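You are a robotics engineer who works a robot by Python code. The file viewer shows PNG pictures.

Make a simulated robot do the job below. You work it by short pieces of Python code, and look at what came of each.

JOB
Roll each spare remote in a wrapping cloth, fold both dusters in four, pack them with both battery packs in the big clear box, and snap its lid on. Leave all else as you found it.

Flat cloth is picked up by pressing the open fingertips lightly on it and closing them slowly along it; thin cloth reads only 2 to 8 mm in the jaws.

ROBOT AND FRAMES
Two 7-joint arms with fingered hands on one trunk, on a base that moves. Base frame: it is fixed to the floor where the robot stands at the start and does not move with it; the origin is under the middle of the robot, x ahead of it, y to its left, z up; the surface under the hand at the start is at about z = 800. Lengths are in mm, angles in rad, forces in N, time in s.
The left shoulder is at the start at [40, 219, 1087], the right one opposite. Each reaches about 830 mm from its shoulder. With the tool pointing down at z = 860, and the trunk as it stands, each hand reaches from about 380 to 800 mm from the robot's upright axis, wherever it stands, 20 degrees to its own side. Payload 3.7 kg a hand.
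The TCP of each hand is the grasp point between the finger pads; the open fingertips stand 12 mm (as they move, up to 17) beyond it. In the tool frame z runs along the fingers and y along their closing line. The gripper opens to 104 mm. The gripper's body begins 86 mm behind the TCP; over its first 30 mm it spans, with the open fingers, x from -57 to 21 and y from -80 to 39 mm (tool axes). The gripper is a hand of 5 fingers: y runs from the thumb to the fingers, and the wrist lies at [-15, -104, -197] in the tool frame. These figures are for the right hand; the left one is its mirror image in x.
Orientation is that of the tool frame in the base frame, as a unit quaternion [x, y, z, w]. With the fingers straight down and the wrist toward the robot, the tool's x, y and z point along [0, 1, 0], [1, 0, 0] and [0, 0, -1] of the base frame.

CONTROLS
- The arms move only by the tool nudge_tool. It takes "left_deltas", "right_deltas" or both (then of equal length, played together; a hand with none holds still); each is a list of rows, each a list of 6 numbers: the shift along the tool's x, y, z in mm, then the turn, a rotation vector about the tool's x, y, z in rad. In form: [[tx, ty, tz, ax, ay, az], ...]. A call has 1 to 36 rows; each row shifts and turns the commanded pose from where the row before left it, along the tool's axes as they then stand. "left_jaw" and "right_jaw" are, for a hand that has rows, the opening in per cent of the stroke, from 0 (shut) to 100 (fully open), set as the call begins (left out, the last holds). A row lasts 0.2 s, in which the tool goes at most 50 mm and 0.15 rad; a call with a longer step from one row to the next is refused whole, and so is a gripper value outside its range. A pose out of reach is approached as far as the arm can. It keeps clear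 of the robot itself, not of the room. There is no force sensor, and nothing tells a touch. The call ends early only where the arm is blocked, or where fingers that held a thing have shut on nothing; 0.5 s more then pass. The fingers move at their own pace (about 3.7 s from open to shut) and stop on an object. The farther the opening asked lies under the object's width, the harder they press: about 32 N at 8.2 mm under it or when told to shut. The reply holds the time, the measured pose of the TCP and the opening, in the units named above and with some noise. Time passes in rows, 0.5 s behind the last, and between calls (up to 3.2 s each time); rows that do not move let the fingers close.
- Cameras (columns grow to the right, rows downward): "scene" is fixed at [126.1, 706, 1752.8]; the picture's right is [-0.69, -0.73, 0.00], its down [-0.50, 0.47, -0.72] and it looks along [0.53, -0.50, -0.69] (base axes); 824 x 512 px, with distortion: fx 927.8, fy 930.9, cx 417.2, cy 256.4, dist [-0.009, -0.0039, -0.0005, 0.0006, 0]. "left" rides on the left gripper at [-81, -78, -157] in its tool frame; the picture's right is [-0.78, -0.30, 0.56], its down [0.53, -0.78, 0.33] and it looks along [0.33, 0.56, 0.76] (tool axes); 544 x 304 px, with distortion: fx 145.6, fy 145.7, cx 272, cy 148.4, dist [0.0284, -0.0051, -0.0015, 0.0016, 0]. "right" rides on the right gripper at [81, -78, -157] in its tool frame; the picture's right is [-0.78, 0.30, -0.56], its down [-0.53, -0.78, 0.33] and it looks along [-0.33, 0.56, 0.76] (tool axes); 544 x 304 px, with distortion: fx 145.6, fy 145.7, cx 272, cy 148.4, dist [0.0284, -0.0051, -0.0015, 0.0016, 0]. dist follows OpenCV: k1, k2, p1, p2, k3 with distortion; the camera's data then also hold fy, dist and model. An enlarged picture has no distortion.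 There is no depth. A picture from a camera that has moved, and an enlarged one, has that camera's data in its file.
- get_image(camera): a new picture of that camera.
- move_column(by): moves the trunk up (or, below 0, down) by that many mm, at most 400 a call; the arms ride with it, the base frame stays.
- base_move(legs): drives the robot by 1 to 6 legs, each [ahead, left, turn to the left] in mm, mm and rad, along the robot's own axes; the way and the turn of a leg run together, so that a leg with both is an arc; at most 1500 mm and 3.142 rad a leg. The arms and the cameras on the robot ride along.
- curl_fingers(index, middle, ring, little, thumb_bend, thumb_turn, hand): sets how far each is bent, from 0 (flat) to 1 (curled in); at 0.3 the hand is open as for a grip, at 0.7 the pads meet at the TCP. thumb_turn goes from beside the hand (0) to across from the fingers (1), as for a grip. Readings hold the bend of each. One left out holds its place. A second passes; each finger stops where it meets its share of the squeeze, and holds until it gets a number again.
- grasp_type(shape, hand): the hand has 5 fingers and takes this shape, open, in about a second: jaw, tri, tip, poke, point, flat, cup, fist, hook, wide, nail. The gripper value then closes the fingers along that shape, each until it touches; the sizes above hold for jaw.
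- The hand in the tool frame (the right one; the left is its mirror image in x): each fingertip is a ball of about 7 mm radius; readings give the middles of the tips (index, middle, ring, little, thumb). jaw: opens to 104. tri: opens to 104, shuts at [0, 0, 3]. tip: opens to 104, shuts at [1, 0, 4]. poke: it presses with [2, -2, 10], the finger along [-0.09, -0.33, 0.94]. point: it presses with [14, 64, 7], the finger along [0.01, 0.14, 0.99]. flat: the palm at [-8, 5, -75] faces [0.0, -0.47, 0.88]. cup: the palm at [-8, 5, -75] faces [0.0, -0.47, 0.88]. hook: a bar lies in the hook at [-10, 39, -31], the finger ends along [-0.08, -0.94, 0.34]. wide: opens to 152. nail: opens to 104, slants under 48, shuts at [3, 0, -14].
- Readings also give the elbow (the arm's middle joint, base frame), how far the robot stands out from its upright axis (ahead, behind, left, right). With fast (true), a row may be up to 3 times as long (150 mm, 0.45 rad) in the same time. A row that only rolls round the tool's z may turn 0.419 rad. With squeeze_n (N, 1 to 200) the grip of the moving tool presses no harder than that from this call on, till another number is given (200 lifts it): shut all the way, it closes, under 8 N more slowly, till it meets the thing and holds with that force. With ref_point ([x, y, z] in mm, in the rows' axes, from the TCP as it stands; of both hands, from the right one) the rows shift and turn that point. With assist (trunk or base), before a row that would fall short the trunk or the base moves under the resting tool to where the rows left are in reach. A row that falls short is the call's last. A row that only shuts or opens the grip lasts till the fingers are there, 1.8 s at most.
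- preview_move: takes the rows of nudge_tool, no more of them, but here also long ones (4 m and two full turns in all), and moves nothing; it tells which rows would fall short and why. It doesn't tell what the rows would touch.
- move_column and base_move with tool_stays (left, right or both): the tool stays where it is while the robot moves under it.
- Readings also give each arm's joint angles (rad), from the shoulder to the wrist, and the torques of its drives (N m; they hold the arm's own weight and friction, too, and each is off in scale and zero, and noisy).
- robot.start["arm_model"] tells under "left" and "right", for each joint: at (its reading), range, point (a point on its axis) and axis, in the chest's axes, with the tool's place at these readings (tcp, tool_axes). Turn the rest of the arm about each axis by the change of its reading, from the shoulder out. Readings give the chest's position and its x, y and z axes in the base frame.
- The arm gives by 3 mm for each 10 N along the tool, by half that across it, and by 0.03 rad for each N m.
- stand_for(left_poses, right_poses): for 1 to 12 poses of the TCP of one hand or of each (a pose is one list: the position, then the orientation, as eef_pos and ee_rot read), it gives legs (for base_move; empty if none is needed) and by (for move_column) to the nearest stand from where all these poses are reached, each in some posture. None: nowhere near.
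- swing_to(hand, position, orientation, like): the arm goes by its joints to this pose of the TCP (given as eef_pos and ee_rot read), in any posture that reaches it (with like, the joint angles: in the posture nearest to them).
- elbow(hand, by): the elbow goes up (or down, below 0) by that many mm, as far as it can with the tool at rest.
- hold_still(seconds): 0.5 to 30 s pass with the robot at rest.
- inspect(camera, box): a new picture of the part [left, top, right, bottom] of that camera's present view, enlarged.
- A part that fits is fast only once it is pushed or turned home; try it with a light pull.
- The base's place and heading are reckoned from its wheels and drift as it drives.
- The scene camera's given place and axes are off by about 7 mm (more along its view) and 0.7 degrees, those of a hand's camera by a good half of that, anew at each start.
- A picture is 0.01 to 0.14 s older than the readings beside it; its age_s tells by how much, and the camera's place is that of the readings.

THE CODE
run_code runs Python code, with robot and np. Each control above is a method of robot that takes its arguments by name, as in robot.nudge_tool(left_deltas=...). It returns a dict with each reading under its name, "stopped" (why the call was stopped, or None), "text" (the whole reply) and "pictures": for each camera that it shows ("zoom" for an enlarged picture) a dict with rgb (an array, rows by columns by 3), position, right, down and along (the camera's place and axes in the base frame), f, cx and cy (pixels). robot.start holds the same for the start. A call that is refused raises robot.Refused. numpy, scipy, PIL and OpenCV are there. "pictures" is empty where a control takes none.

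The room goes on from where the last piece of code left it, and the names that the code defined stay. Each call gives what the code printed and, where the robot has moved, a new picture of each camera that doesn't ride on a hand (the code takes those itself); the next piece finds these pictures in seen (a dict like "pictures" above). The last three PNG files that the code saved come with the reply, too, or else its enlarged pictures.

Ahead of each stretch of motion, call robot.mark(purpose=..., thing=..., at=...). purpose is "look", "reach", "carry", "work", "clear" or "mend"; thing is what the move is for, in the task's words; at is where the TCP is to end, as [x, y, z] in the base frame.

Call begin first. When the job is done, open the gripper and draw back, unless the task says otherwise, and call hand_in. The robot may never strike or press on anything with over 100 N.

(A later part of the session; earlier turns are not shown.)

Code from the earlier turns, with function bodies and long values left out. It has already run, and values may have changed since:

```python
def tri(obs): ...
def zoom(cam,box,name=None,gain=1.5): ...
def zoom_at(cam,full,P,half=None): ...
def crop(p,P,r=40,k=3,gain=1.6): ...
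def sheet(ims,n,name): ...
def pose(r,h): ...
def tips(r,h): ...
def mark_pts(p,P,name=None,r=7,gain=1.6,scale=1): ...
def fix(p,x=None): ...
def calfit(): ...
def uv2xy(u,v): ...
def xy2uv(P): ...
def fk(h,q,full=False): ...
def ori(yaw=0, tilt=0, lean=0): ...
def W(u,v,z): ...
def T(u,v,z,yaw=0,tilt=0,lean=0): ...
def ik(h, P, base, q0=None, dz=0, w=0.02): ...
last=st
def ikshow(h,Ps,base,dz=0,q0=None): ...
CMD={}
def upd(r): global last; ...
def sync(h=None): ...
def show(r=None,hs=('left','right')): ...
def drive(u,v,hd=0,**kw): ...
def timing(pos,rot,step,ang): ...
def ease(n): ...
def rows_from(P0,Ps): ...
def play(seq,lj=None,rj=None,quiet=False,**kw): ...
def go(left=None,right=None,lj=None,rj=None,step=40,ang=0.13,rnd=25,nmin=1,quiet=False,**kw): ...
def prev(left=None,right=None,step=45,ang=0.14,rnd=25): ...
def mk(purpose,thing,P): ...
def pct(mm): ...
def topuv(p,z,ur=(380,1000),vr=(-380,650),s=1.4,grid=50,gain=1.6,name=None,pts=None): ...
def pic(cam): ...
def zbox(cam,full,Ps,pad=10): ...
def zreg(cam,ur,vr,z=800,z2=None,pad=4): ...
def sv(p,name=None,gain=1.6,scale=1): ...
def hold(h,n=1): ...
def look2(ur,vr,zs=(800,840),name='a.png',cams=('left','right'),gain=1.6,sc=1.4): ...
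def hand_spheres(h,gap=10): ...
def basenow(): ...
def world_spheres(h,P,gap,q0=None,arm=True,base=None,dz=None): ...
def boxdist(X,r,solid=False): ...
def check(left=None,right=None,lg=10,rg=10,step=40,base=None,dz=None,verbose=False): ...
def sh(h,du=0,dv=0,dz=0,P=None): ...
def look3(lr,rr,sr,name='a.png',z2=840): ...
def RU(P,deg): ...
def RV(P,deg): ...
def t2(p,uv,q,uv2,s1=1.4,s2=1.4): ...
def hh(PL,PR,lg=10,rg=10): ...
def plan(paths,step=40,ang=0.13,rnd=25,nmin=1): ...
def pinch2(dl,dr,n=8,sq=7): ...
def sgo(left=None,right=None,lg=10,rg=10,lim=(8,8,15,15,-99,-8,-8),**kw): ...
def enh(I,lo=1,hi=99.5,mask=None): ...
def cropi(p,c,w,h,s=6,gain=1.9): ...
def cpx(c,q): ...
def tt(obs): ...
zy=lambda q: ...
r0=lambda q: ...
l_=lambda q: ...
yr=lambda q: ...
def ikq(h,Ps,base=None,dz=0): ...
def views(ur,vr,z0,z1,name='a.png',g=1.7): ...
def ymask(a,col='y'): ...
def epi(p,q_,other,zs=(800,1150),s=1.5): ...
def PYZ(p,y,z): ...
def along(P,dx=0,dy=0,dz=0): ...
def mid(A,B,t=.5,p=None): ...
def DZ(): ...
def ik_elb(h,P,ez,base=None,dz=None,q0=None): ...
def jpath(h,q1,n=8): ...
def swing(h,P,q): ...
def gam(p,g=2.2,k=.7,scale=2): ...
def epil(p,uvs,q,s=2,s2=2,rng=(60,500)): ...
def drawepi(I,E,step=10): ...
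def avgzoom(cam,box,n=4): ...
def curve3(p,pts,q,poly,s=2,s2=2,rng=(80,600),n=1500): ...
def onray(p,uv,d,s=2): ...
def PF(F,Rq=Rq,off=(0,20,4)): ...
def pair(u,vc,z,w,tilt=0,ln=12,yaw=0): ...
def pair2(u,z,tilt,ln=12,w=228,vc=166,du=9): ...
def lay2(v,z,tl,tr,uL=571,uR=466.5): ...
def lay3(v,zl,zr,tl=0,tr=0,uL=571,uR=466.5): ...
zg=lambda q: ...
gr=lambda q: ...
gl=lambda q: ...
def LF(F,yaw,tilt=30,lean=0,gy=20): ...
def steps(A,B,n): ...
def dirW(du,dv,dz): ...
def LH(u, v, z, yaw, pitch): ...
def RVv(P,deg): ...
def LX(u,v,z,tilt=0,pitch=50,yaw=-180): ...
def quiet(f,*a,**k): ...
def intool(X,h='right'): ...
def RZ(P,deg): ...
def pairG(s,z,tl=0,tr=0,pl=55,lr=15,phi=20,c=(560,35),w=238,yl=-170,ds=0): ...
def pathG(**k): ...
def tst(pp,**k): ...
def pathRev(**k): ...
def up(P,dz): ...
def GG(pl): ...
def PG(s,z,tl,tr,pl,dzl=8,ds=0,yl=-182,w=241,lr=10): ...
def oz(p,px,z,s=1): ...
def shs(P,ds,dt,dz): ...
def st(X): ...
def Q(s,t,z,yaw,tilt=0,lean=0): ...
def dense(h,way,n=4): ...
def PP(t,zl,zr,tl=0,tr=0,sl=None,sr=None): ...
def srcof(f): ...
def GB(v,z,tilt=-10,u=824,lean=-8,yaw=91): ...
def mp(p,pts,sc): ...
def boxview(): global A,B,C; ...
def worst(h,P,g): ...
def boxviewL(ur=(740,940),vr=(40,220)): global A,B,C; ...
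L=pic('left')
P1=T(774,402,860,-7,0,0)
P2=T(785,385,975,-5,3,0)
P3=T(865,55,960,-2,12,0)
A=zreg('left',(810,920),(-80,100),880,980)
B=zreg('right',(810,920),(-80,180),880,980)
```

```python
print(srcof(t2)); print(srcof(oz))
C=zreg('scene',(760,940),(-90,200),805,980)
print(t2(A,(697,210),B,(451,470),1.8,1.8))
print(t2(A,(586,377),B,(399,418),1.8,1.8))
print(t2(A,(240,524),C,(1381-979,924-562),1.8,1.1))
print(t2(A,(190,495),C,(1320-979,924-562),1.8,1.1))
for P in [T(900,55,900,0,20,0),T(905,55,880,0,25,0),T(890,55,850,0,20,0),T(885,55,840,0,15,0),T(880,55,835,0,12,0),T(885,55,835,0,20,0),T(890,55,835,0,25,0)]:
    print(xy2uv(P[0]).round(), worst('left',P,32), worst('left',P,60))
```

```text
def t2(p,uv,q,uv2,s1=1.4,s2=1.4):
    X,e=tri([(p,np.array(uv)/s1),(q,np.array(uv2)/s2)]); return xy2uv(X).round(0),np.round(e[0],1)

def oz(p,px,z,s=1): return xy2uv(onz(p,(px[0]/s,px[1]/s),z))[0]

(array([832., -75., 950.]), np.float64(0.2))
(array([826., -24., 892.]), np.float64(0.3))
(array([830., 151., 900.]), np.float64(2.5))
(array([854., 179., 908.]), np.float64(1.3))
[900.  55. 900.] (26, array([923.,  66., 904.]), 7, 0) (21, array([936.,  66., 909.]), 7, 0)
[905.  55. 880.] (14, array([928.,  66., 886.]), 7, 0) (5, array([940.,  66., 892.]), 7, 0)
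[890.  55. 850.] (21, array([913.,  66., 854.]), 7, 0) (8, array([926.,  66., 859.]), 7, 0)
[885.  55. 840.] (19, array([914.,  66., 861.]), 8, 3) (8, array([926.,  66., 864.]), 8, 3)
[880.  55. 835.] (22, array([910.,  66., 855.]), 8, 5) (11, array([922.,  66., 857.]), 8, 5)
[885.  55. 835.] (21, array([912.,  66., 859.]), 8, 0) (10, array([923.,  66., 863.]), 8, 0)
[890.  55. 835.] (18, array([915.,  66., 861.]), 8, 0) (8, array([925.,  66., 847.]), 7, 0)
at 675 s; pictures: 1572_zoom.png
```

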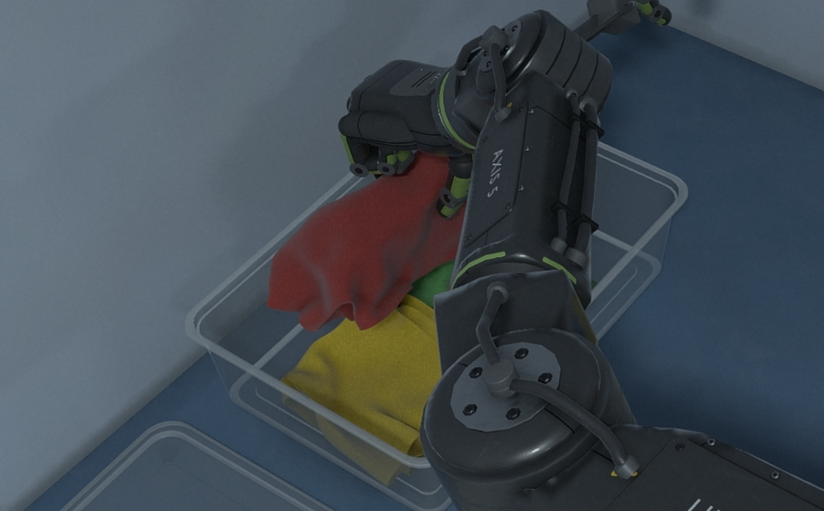

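```python
Pa=T(905,52,955,1,20,0)
r=sgo(left=[Pa],lg=32,lim=(20,10,22,15,0,-2,-2),step=25)
# check the lowered state
save=dict(CMD)
CMD['left']=up(CMD['left'],-65); CMD['right']=up(CMD['right'],-65)
Pb=T(893,52,860,1,14,0); Pc=T(880,52,837,1,8,0)
res=check(left=[Pb,Pc],lg=32,rg=31,dz=DZ()-65)
CMD.update(save)
assert res.min(0)[1]>8 and res.min(0)[5]>-2
upd(robot.move_column(by=-65)); sync()
print(xy2uv(CMD['left'][0]).round(),DZ())
A=zreg('left',(810,920),(-80,100),810,910)
B=zreg('right',(810,920),(-80,180),810,910)
sheet([gam(A,1.8,0.7,1.8),gam(B,1.8,0.7,1.8),gam(pic('left'),1.6,.8,1.8),gam(zreg('scene',(760,940),(-90,200),805,900),1.6,.8,1.1)],2,'/tmp/a.png')
```

```text
min: hands 76 box 71 wallR 45 wallB 31 table 167 ikL -0 ikR -0 rows [1, 1, 0, 1, 1, 1, 0] of 2
t 676.2 stopped None
  left [905.1  52.1 954.2] err [ 0.1  0.1 -0.8] [-0.2  0.1 -0. ] gap 32.2 elb [ 537.  279. 1147.] q [1.28, -0.17, -1.48, 0.71, 0.32, -0.95, 1.29]
min: hands 73 box 18 wallR 45 wallB 41 table 59 ikL -0 ikR -0 rows [1, 0, 0, 0, 1, 1, 0] of 2
[905.  52. 891.] 81.90000000000009
at 678 s; pictures: scene, a.png
```

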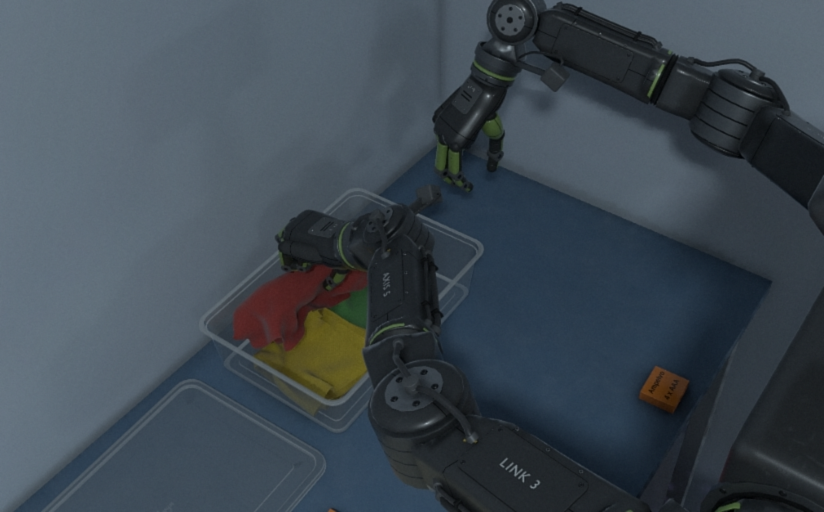

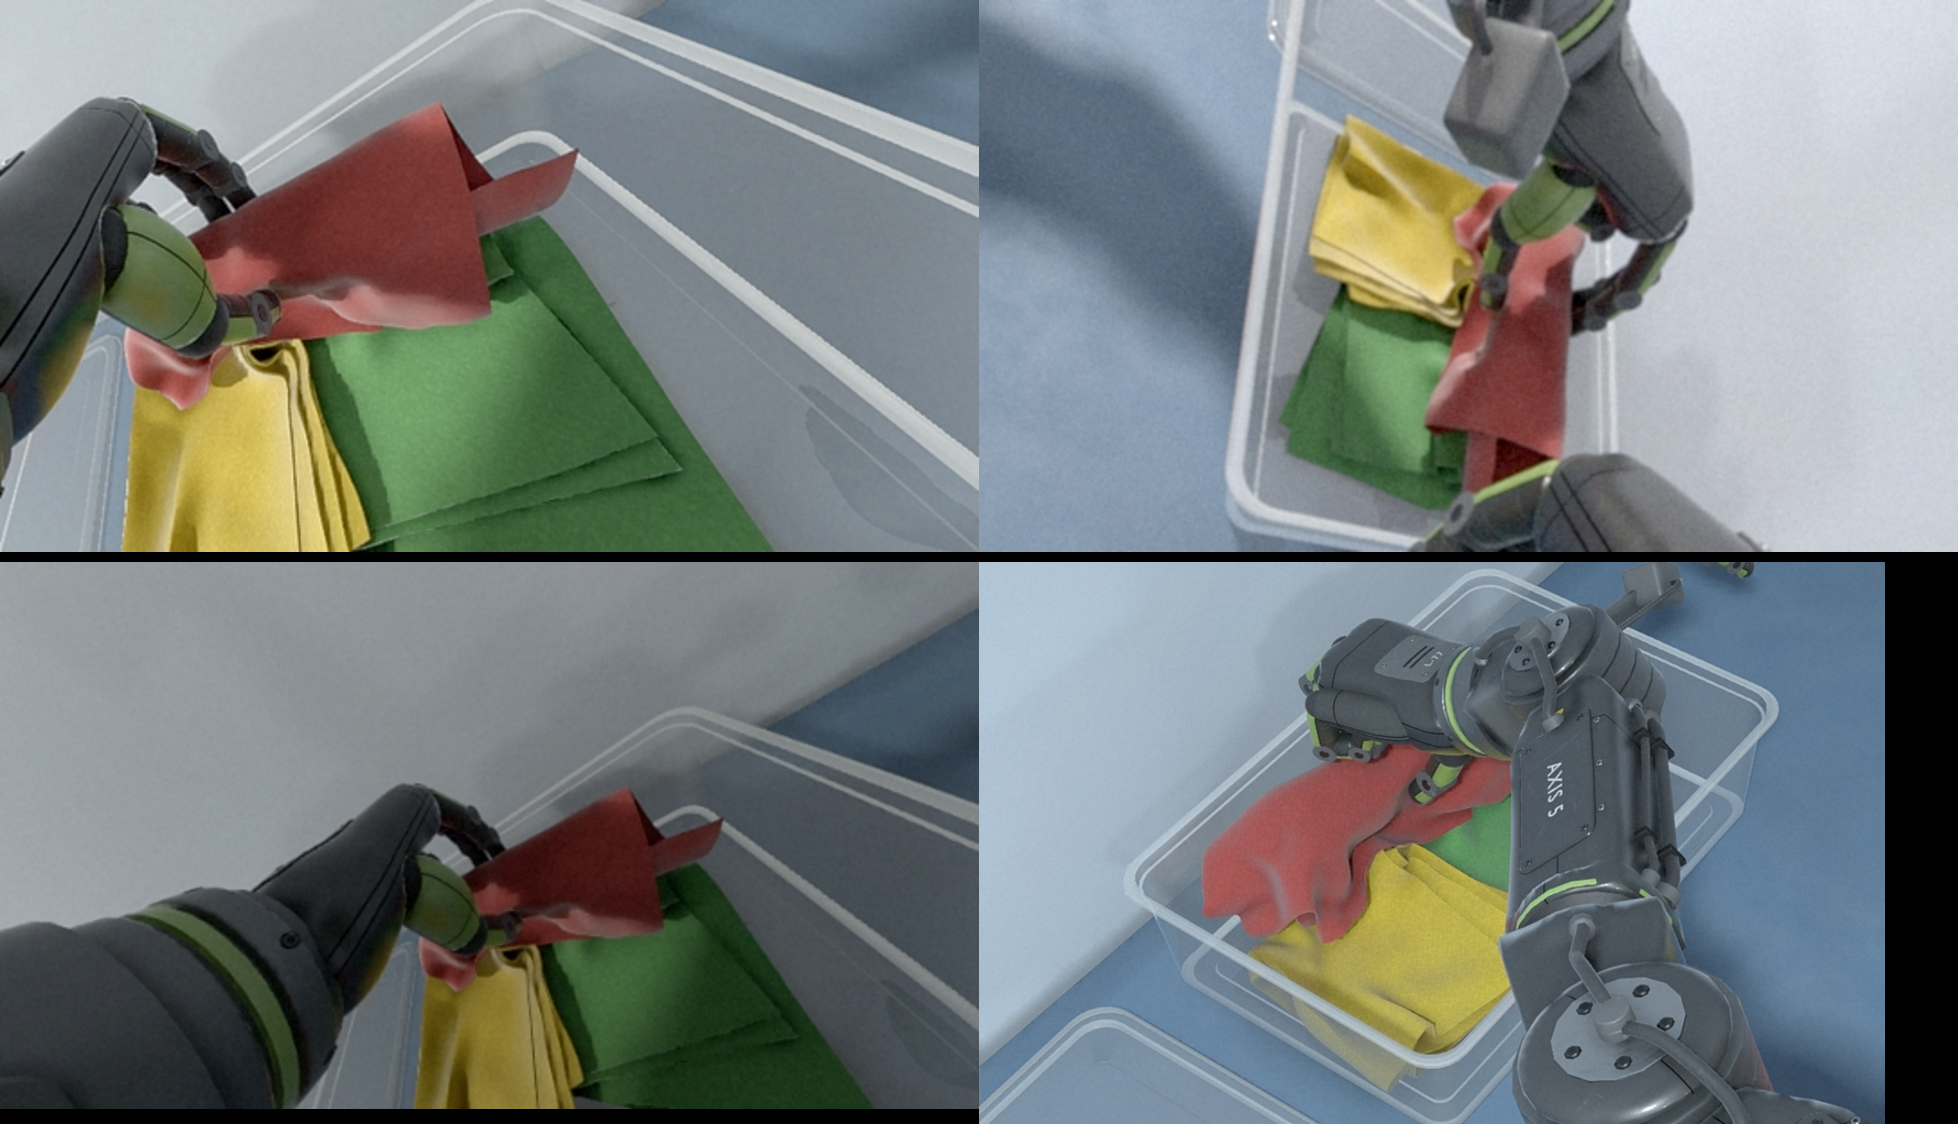

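```python
A=avgzoom('left',None,1) if False else zreg('left',(820,900),(20,110),810,860)
B=zreg('right',(820,920),(20,110),810,870)
C=zreg('scene',(820,940),(20,200),810,870)
sheet([gam(A,1.8,0.7,1.8),gam(B,1.8,0.7,1.8),gam(C,1.6,.8,1.1)],2,'/tmp/a.png')
```

```text
at 678 s; pictures: a.png
```

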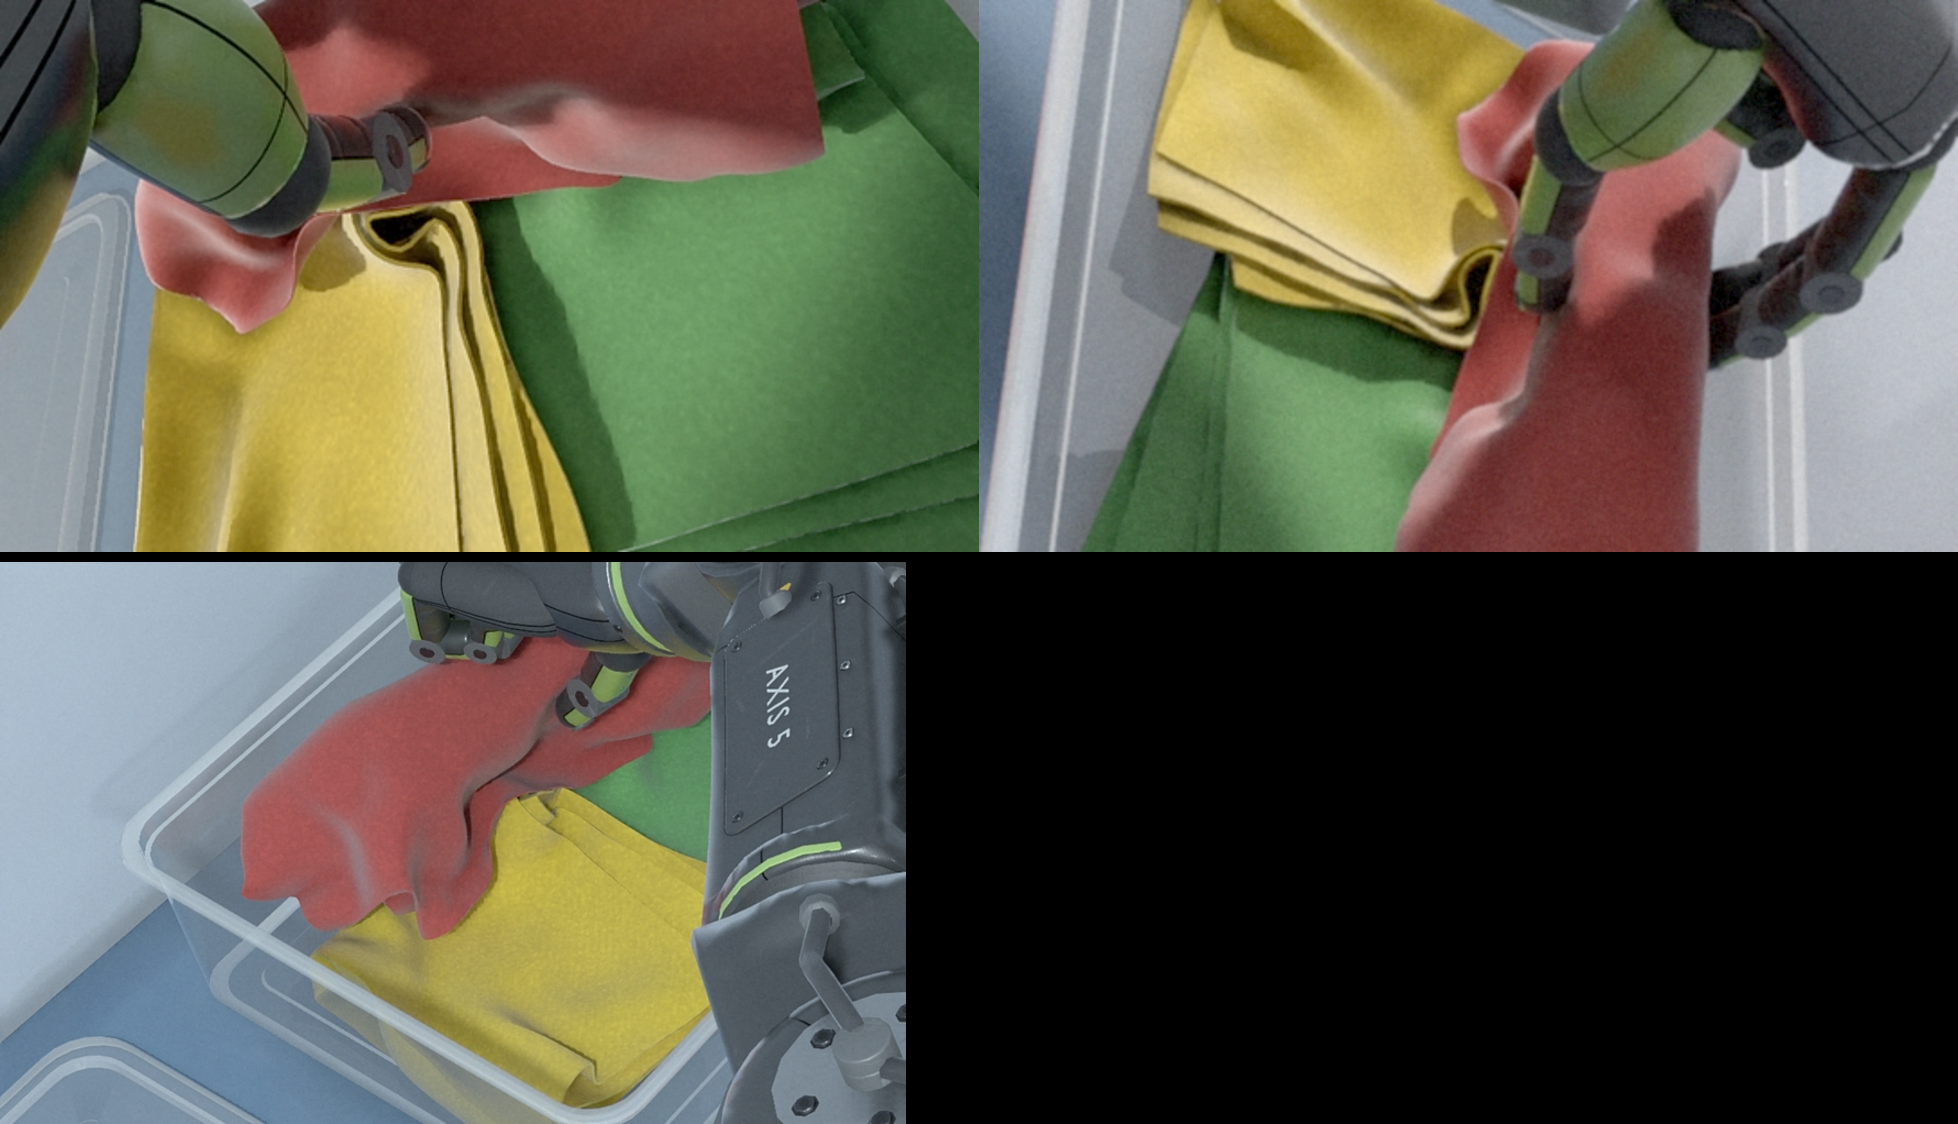

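```python
Pb=T(893,52,862,1,14,0)
r=sgo(left=[Pb],lg=32,rg=31,lim=(20,10,22,15,0,-2,-2),step=12)
def look3(ur,vr,z0,z1,name='/tmp/a.png'):
    global A,B,C
    A=zreg('left',ur,(vr[0],min(vr[1],110)),z0,z1)
    B=zreg('right',ur,vr,z0,z1)
    C=zreg('scene',ur,vr,z0,z1)
    sheet([gam(A,1.8,0.7,1.8),gam(B,1.8,0.7,1.8),gam(C,1.6,.8,1.1),gam(pic('left'),1.6,.8,1.8)],2,name)
look3((820,930),(-70,180),810,870)
```

```text
min: hands 75 box 18 wallR 44 wallB 41 table 79 ikL -0 ikR -0 rows [0, 0, 0, 0, 0, 0, 0] of 1
t 679.5 stopped None
  left [892.7  51.9 860.9] err [-0.3 -0.1 -1.1] [ 0.  0. -0.] gap 32.2 elb [ 532.  268. 1079.] q [1.26, -0.21, -1.47, 0.62, 0.44, -0.93, 1.2]
at 680 s; pictures: scene, a.png
```

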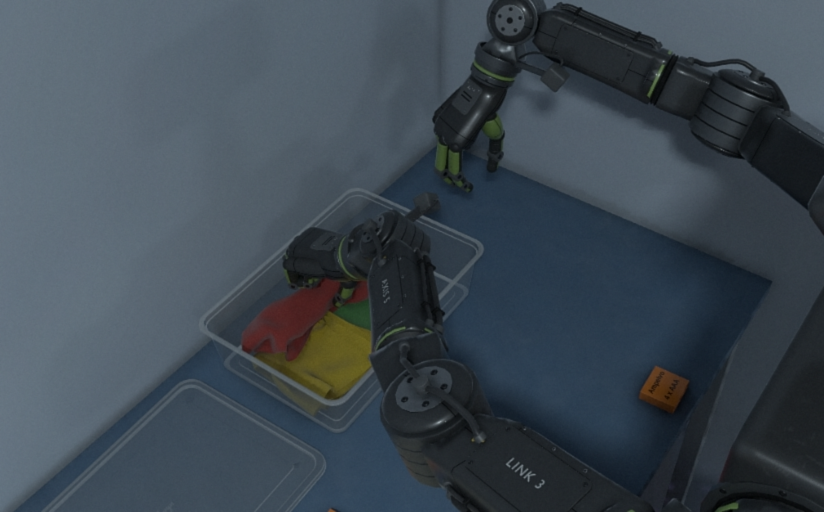

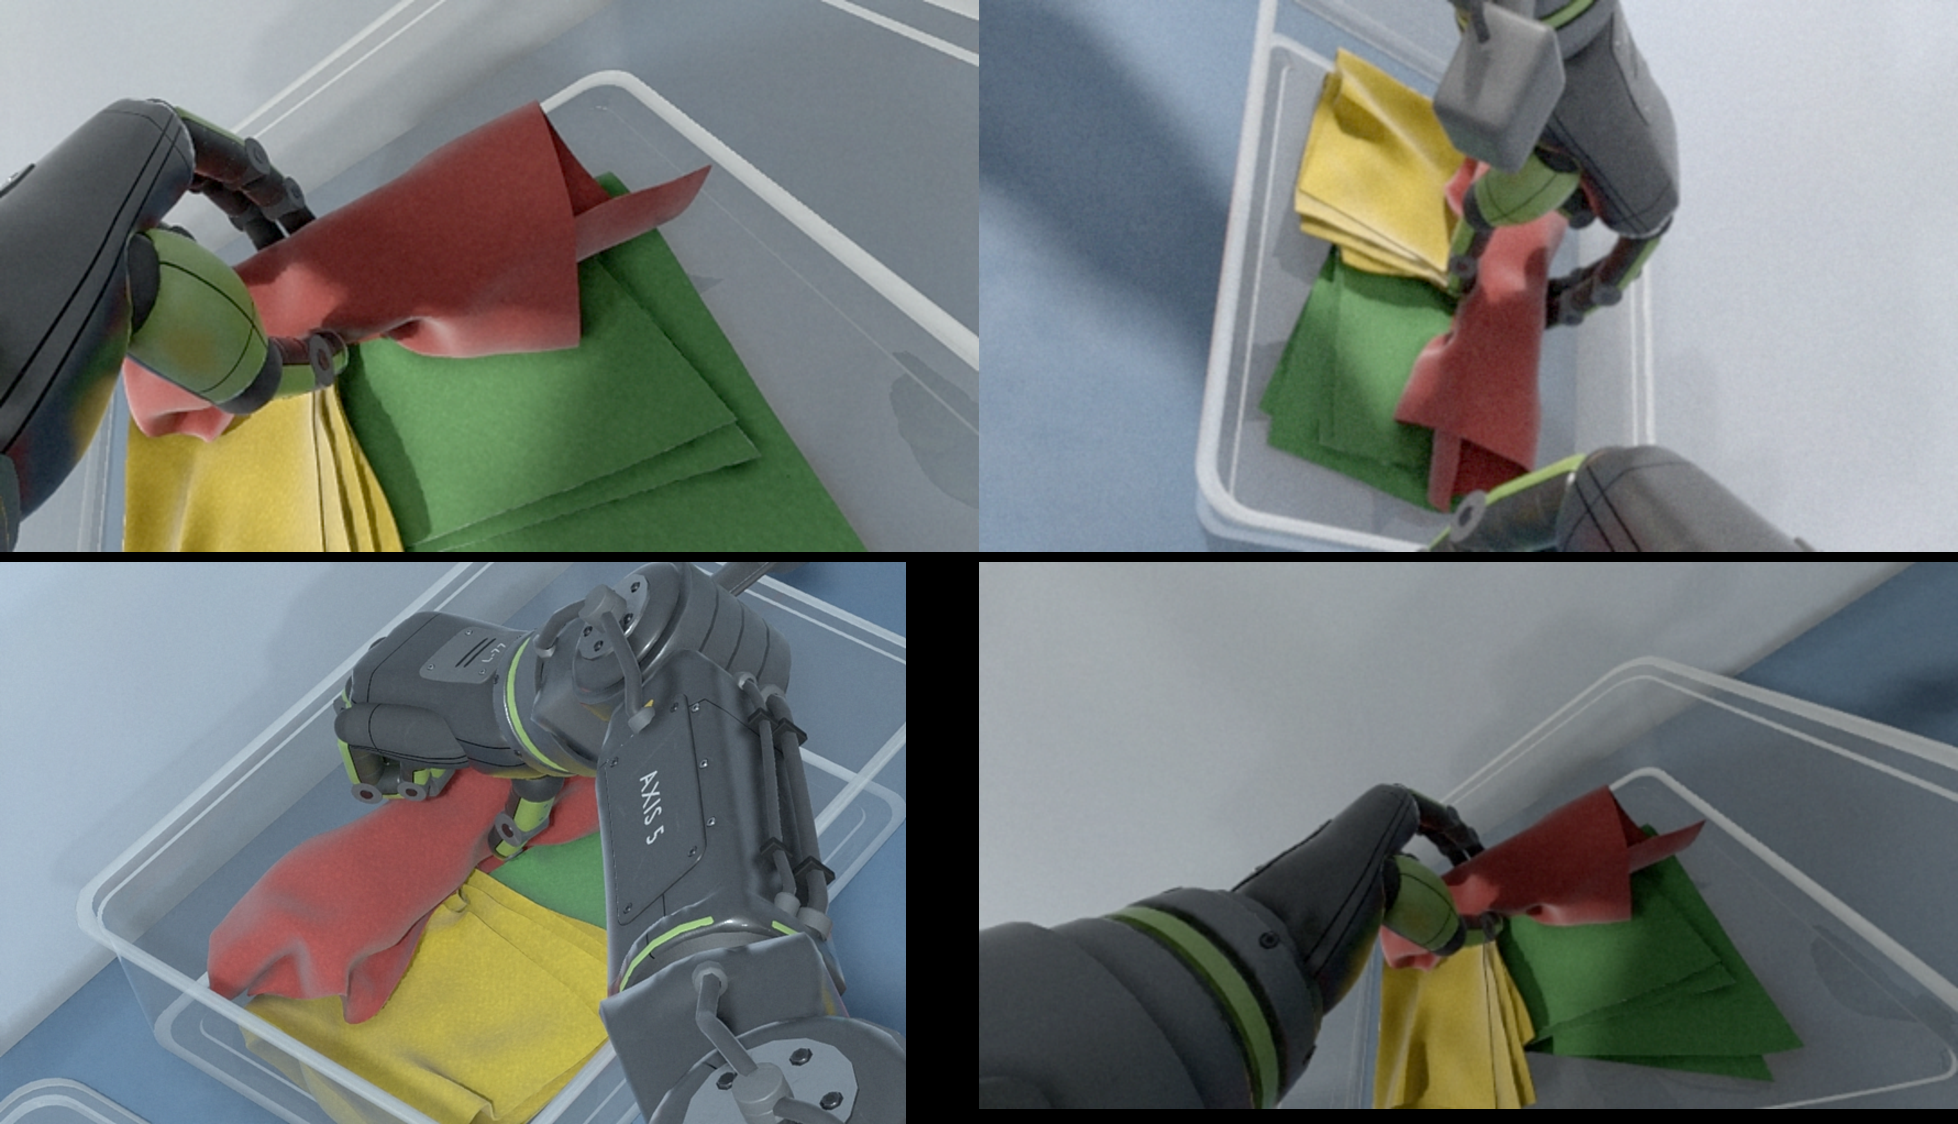

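```python
Pc=T(879,52,843,1,5,0)
r=sgo(left=[Pc],lg=32,rg=31,lim=(20,10,22,15,0,-2,-2),step=8)
print(last['left_fingertips'],last['left_finger_gap'])
look3((820,930),(-70,180),810,860)
```

```text
min: hands 74 box 22 wallR 44 wallB 45 table 67 ikL -0 ikR -0 rows [1, 1, 0, 0, 1, 1, 0] of 2
t 681.1 stopped None
  left [879.8  51.9 841.6] err [ 0.8 -0.1 -1.4] [0.3 0.2 0.3] gap 32.2 elb [ 525.  241. 1085.] q [1.27, -0.3, -1.38, 0.41, 0.61, -0.92, 0.97]
[[-8.9, 19.3, 4.1], [7.6, 20.4, 4.3], [24.8, -5.4, -65.8], [36.7, -6.6, -69.6], [-0.2, -33.1, 2.6]] 32.2
at 681 s; pictures: scene, a.png
```

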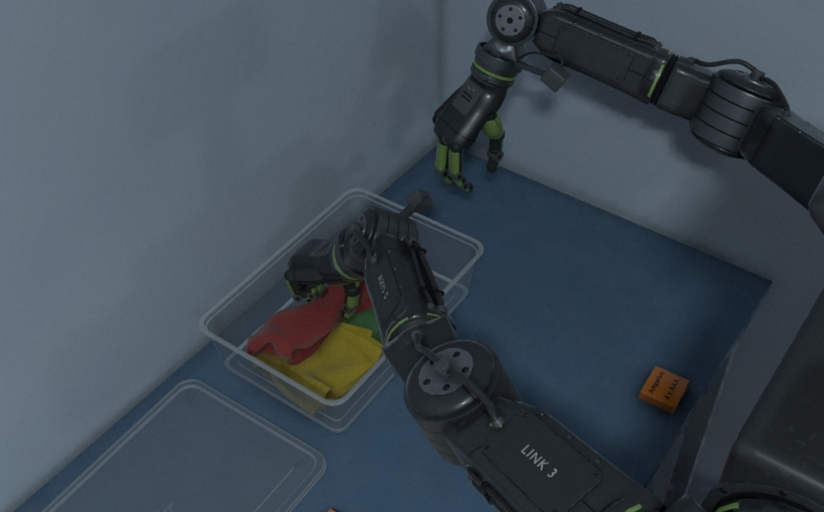

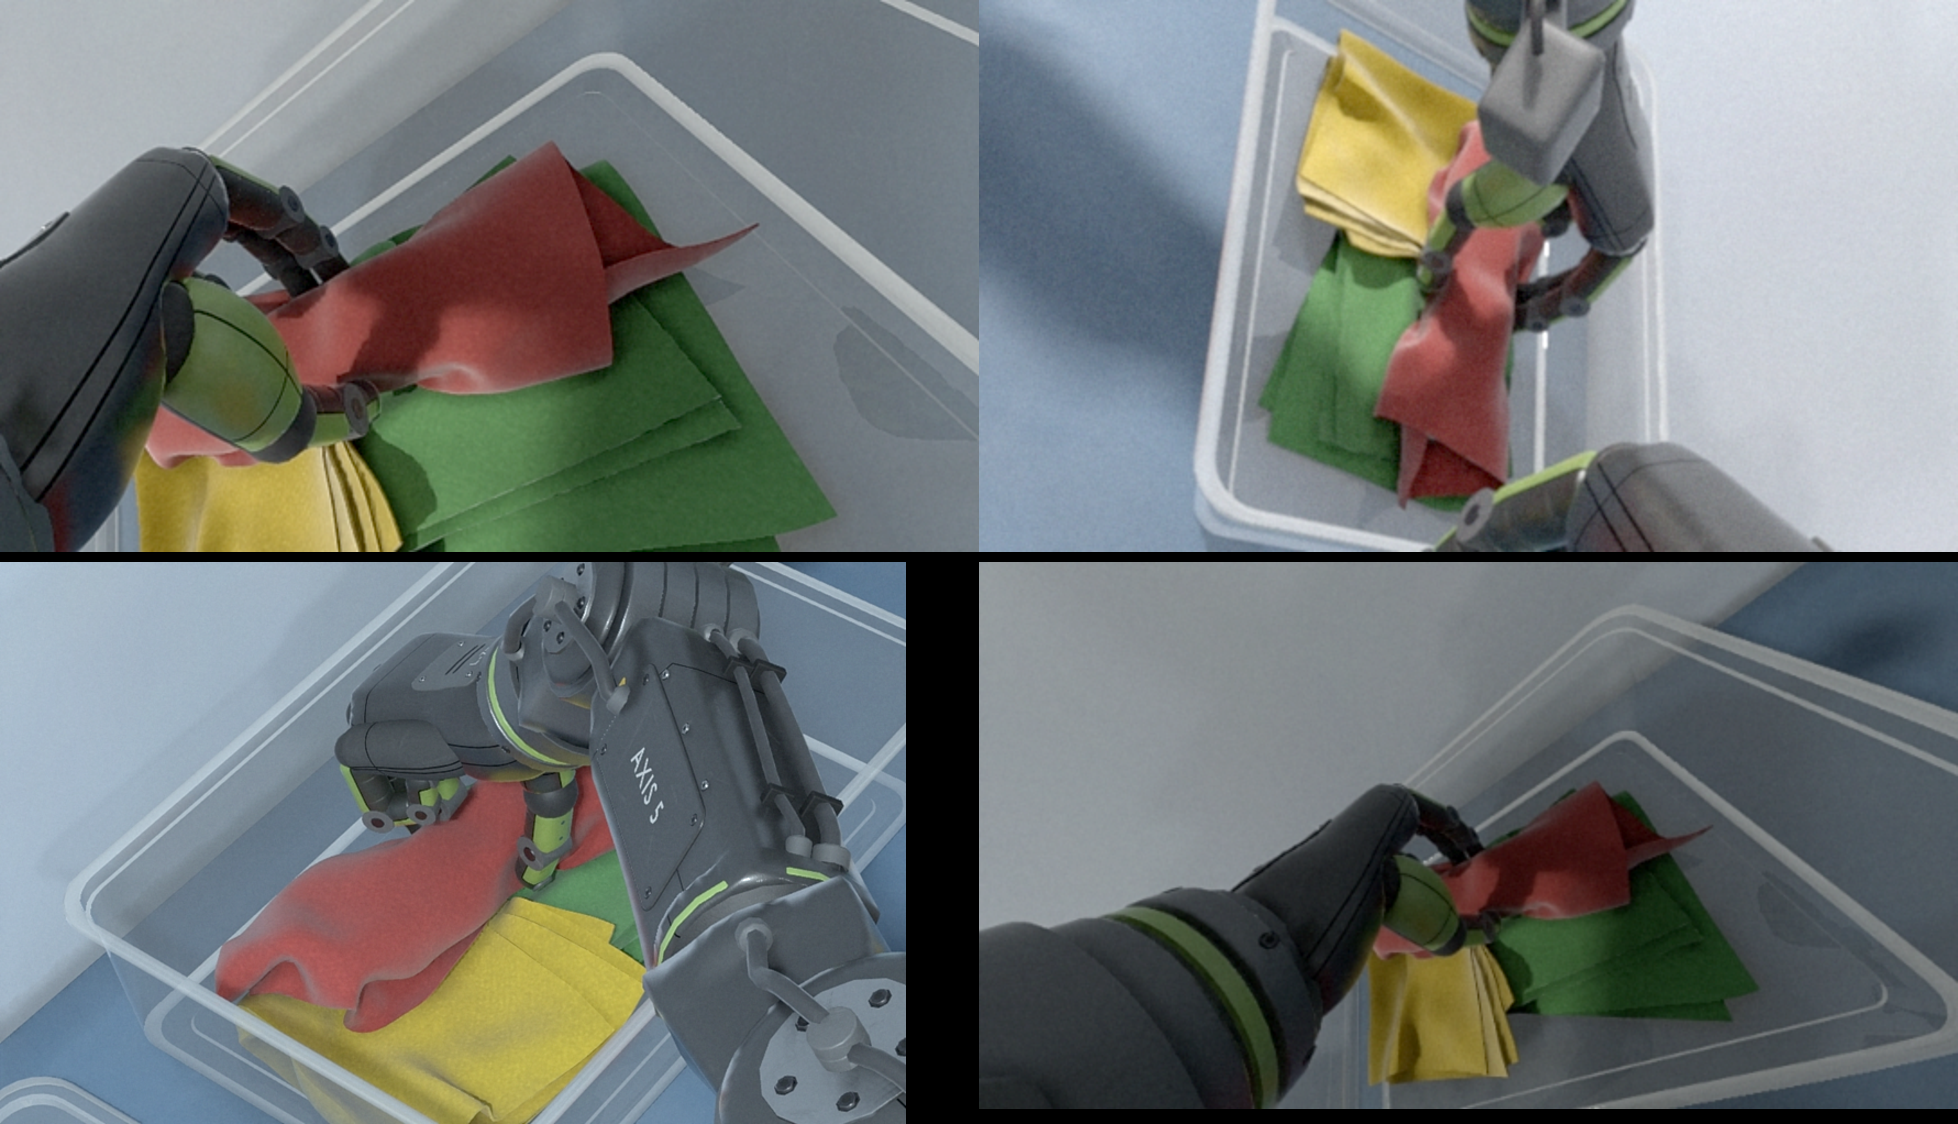

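```python
print(DZ())
for yaw in (-90,-70):
    print('yaw',yaw)
    ikq('left',[CMD['left'],T(875,52,930,1,5,0),T(760,200,960,yaw/2,0,0),T(647,306,880,yaw,0,0),T(647,306,810,yaw,0,0),T(700,200,930,yaw,0,0),T(773,110,930,yaw,0,0),T(773,110,815,yaw,0,0),T(773,42,815,yaw,0,0),T(773,-35,815,yaw,0,0),T(600,-60,930,yaw),T(448,-93,810,yaw)],dz=DZ())
for P in [T(773,110,815,-88.5),T(773,42,815,-88.5),T(773,-35,815,-88.5),T(773,42,815,-88.5,0,5),T(773,42,815,-88.5,15,0),T(773,110,815,-88.5,10,0)]:
    print(worst('left',P,50),worst('left',P,62))
S=pic('scene')
Zp=zreg('scene',(410,490),(-135,-50),800,820)
gam(Zp,1.6,.8,1).save('/tmp/a.png')
```

```text
82.0
yaw -90
[879.  52. 843.] err 0.0 [1.28, -0.37, -1.37, 0.28, 0.63, -0.86, 0.92] elb [ 517.  222. 1090.] wr [ 757.   65. 1030.]
[875.  52. 930.] err 0.0 [1.39, -0.22, -1.33, 0.63, 0.66, -1.12, 0.97] elb [ 540.  266. 1119.] wr [ 753.   65. 1117.]
[760. 200. 960.] err 0.0 [1.27, 0.54, -1.17, 1.55, 1.22, -1.16, 0.14] elb [ 508.  501. 1095.] wr [ 697.  284. 1157.]
[647. 306. 880.] err 0.0 [0.97, 0.85, -1.02, 1.68, 1.71, -1.27, -0.93] elb [ 425.  581. 1054.] wr [ 662.  410. 1077.]
[647. 306. 810.] err 0.0 [0.86, 0.81, -1.07, 1.58, 1.66, -1.17, -1.05] elb [ 418.  572. 1028.] wr [ 662.  410. 1007.]
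[700. 200. 930.] err 0.0 [1.17, 0.52, -1.08, 1.46, 1.64, -1.32, -0.78] elb [ 502.  498. 1069.] wr [ 715.  304. 1127.]
[773. 110. 930.] err 0.0 [1.31, 0.13, -1.12, 0.88, 1.62, -1.32, -0.95] elb [ 546.  377. 1096.] wr [ 788.  214. 1127.]
[773. 110. 815.] err 0.0 [1.15, 0.05, -1.14, 0.68, 1.6, -1.17, -1.16] elb [ 532.  353. 1049.] wr [ 788.  214. 1012.]
[773.  42. 815.] err 0.0 [1.22, -0.21, -1.14, 0.34, 1.6, -1.14, -1.25] elb [ 529.  272. 1072.] wr [ 788.  146. 1012.]
[773. -35. 815.] err 18.7 [1.28, -0.4, -1.56, 0.14, 2.04, -0.98, -1.27] elb [ 511.  212. 1088.] wr [ 763.   80. 1014.]
[600. -60. 930.] err 0.0 [1.6, -0.02, -1.74, 1.42, 1.75, -0.77, -0.2] elb [ 555.  328. 1175.] wr [ 615.   44. 1127.]
[448. -93. 810.] err 0.0 [1.23, -0.14, -1.82, 1.67, 0.96, -0.8, 0.42] elb [ 530.  292. 1061.] wr [ 463.   11. 1007.]
yaw -70
[879.  52. 843.] err 0.0 [1.28, -0.37, -1.37, 0.28, 0.63, -0.86, 0.92] elb [ 517.  222. 1090.] wr [ 757.   65. 1030.]
[875.  52. 930.] err 0.0 [1.39, -0.22, -1.33, 0.63, 0.66, -1.12, 0.97] elb [ 540.  266. 1119.] wr [ 753.   65. 1117.]
[760. 200. 960.] err 0.0 [1.31, 0.55, -1.24, 1.61, 1.11, -1.17, 0.41] elb [ 510.  503. 1104.] wr [ 683.  272. 1157.]
[647. 306. 880.] err 0.0 [1.01, 0.97, -1.15, 1.84, 1.56, -1.02, -0.51] elb [ 406.  604. 1074.] wr [ 625.  409. 1077.]
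[647. 306. 810.] err 0.0 [0.9, 0.92, -1.2, 1.74, 1.51, -0.9, -0.61] elb [ 402.  595. 1048.] wr [ 625.  409. 1007.]
[700. 200. 930.] err 0.0 [1.21, 0.62, -1.2, 1.64, 1.48, -1.12, -0.32] elb [ 490.  524. 1082.] wr [ 678.  303. 1127.]
[773. 110. 930.] err 0.0 [1.3, 0.25, -1.22, 1.15, 1.48, -1.12, -0.44] elb [ 540.  414. 1093.] wr [ 751.  213. 1127.]
[773. 110. 815.] err 0.0 [1.13, 0.2, -1.26, 1.0, 1.44, -0.95, -0.6] elb [ 525.  397. 1041.] wr [ 751.  213. 1012.]
[773.  42. 815.] err 0.0 [1.15, 0.0, -1.29, 0.82, 1.42, -0.92, -0.58] elb [ 531.  336. 1047.] wr [ 751.  145. 1012.]
[773. -35. 815.] err 0.0 [1.21, -0.33, -1.24, 0.36, 1.46, -0.88, -0.74] elb [ 516.  233. 1072.] wr [ 751.   68. 1012.]
[600. -60. 930.] err 0.0 [1.17, -0.04, -1.27, 1.56, 0.99, -1.23, 0.25] elb [ 532.  323. 1052.] wr [ 578.   43. 1127.]
[448. -93. 810.] err 0.0 [0.84, -0.12, -1.56, 1.75, 0.52, -1.22, 0.58] elb [471. 297. 961.] wr [ 426.   10. 1007.]
(15, array([768.,  78., 811.]), 7, 0) (15, array([768.,  72., 811.]), 7, 0)
(13, array([768.,  10., 811.]), 7, 0) (13, array([768.,   4., 811.]), 7, 0)
(11, array([768., -67., 811.]), 7, 17) (11, array([768., -81., 828.]), 8, 17)
(13, array([767.,   1., 827.]), 8, 0) (13, array([767.,  -4., 827.]), 8, 0)
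(14, array([768.,  10., 819.]), 7, 0) (15, array([768.,   4., 821.]), 7, 0)
(16, array([768.,  78., 817.]), 7, 0) (16, array([768.,  72., 818.]), 7, 0)
at 681 s; pictures: a.png
```

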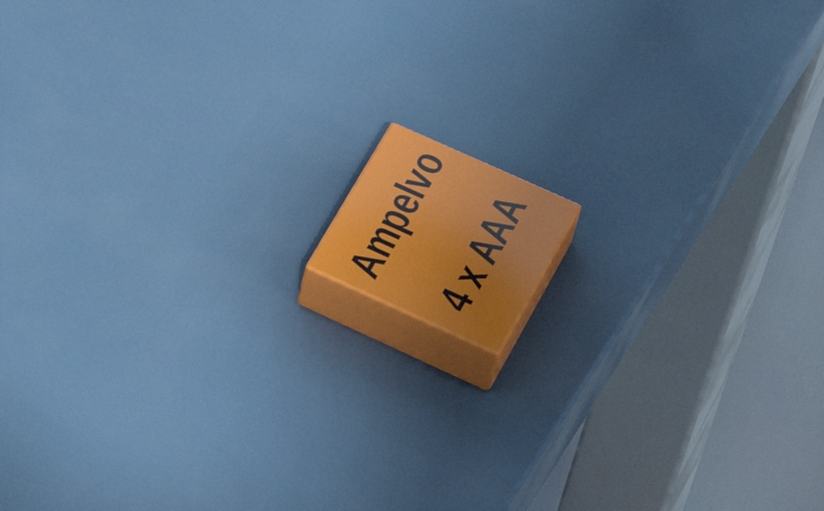

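```python
for z in (814,818,822):
    c=np.array([oz(L,px,z,1.8)[:2] for px in [(790,342),(962,466),(833,533),(699,402)]])
    print(z,c.round(0).tolist(),c.mean(0).round(1),[ (round(np.linalg.norm(c[(i+1)%4]-c[i]),1), round(np.degrees(np.arctan2(*(c[(i+1)%4]-c[i])[::-1])),1)) for i in range(4)])
for z in (814,818):
    c=np.array([oz(Zp,px,z,1)[:2] for px in [(391,122),(581,206),(499,355),(305,266)]])
    print(z,c.round(0).tolist(),c.mean(0).round(1),[ (round(np.linalg.norm(c[(i+1)%4]-c[i]),1), round(np.degrees(np.arctan2(*(c[(i+1)%4]-c[i])[::-1])),1)) for i in range(4)])
print(oz(Zp,(489,391),800.5,1), [oz(Zp,(499,355),z,1).round(1) for z in (812,815,818,821)])
```

```text
814 [[683.0, 288.0], [636.0, 284.0], [632.0, 327.0], [679.0, 332.0]] [657.5 307.8] [(np.float64(47.4), np.float64(-175.5)), (np.float64(42.7), np.float64(95.6)), (np.float64(47.4), np.float64(6.3)), (np.float64(44.2), np.float64(-84.5))]
818 [[683.0, 289.0], [637.0, 285.0], [633.0, 327.0], [679.0, 332.0]] [658.2 308.3] [(np.float64(46.3), np.float64(-175.5)), (np.float64(41.7), np.float64(95.6)), (np.float64(46.3), np.float64(6.3)), (np.float64(43.1), np.float64(-84.5))]
822 [[683.0, 290.0], [638.0, 287.0], [634.0, 327.0], [679.0, 332.0]] [658.9 308.9] [(np.float64(45.1), np.float64(-175.5)), (np.float64(40.7), np.float64(95.6)), (np.float64(45.2), np.float64(6.3)), (np.float64(42.1), np.float64(-84.5))]
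814 [[470.0, -121.0], [425.0, -124.0], [421.0, -74.0], [467.0, -72.0]] [445.7 -97.5] [(np.float64(45.6), np.float64(-176.2)), (np.float64(49.2), np.float64(93.7)), (np.float64(45.8), np.float64(3.7)), (np.float64(49.1), np.float64(-86.5))]
818 [[469.0, -117.0], [424.0, -120.0], [421.0, -71.0], [466.0, -68.0]] [444.9 -94.3] [(np.float64(45.4), np.float64(-176.2)), (np.float64(49.0), np.float64(93.7)), (np.float64(45.6), np.float64(3.7)), (np.float64(48.9), np.float64(-86.5))]
[421.26435932 -74.80535913 800.5       ] [array([421.7, -76.1, 812. ]), array([421.2, -73.7, 815. ]), array([420.6, -71.3, 818. ]), array([420.1, -68.9, 821. ])]
at 681 s; pictures: none, as the robot has not moved
```

```python
mk('clear','white remote rolled in the red cloth',T(872,52,930))
r=play({'left':[T(877,52,843,1,5,0),T(875,52,843,1,5,0),T(874,52,843,1,5,0),T(874,52,844,1,5,0)]},lj=pct(66))
print(last['left_fingertips'])
Pg=T(655,308,865,-84.5,0,0)
mk('reach','battery pack (near the lid)',T(655,308,812))
r=sgo(left=[T(872,52,935,1,5,0),T(770,190,965,-40,0,0),T(665,300,930,-80,0,0),Pg],lg=66,rg=31,lim=(20,10,22,15,0,-2,-2),step=40,rnd=45)
A=zreg('left',(620,695),(270,345),800,820)
B=zreg('right',(770,930),(-90,190),810,860)
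C=zreg('scene',(770,930),(-90,190),810,860)
sheet([gam(A,1.5,0.8,1.8),gam(B,1.8,0.7,1.8),gam(C,1.6,.8,1.1),gam(pic('left'),1.6,.8,1.8)],2,'/tmp/a.png')
```

```text
t 682.6 stopped None
  left [874.8  51.8 842.6] err [ 0.8 -0.2 -1.4] [0.2 0.1 0.3] gap 67.3 elb [ 528.  253. 1081.] q [1.26, -0.26, -1.39, 0.5, 0.59, -0.96, 1.01]
[[-8.3, 41.4, 5.2], [8.5, 40.2, 3.3], [24.7, -6.7, -55.6], [36.1, -8.5, -62.6], [-0.7, -40.8, 3.7]]
min: hands 77 box 20 wallR 44 wallB 43 table 87 ikL -0 ikR -0 rows [0, 0, 0, 0, 0, 3, 0] of 16
t 686.8 stopped None
  left [655.3 308.  865.1] err [ 0.3 -0.   0.1] [ 0.3 -0.2  0.1] gap 67.3 elb [ 426.  592. 1075.] q [1.07, 0.91, -1.21, 1.69, 1.74, -1.11, -0.87]
at 687 s; pictures: scene, a.png
```

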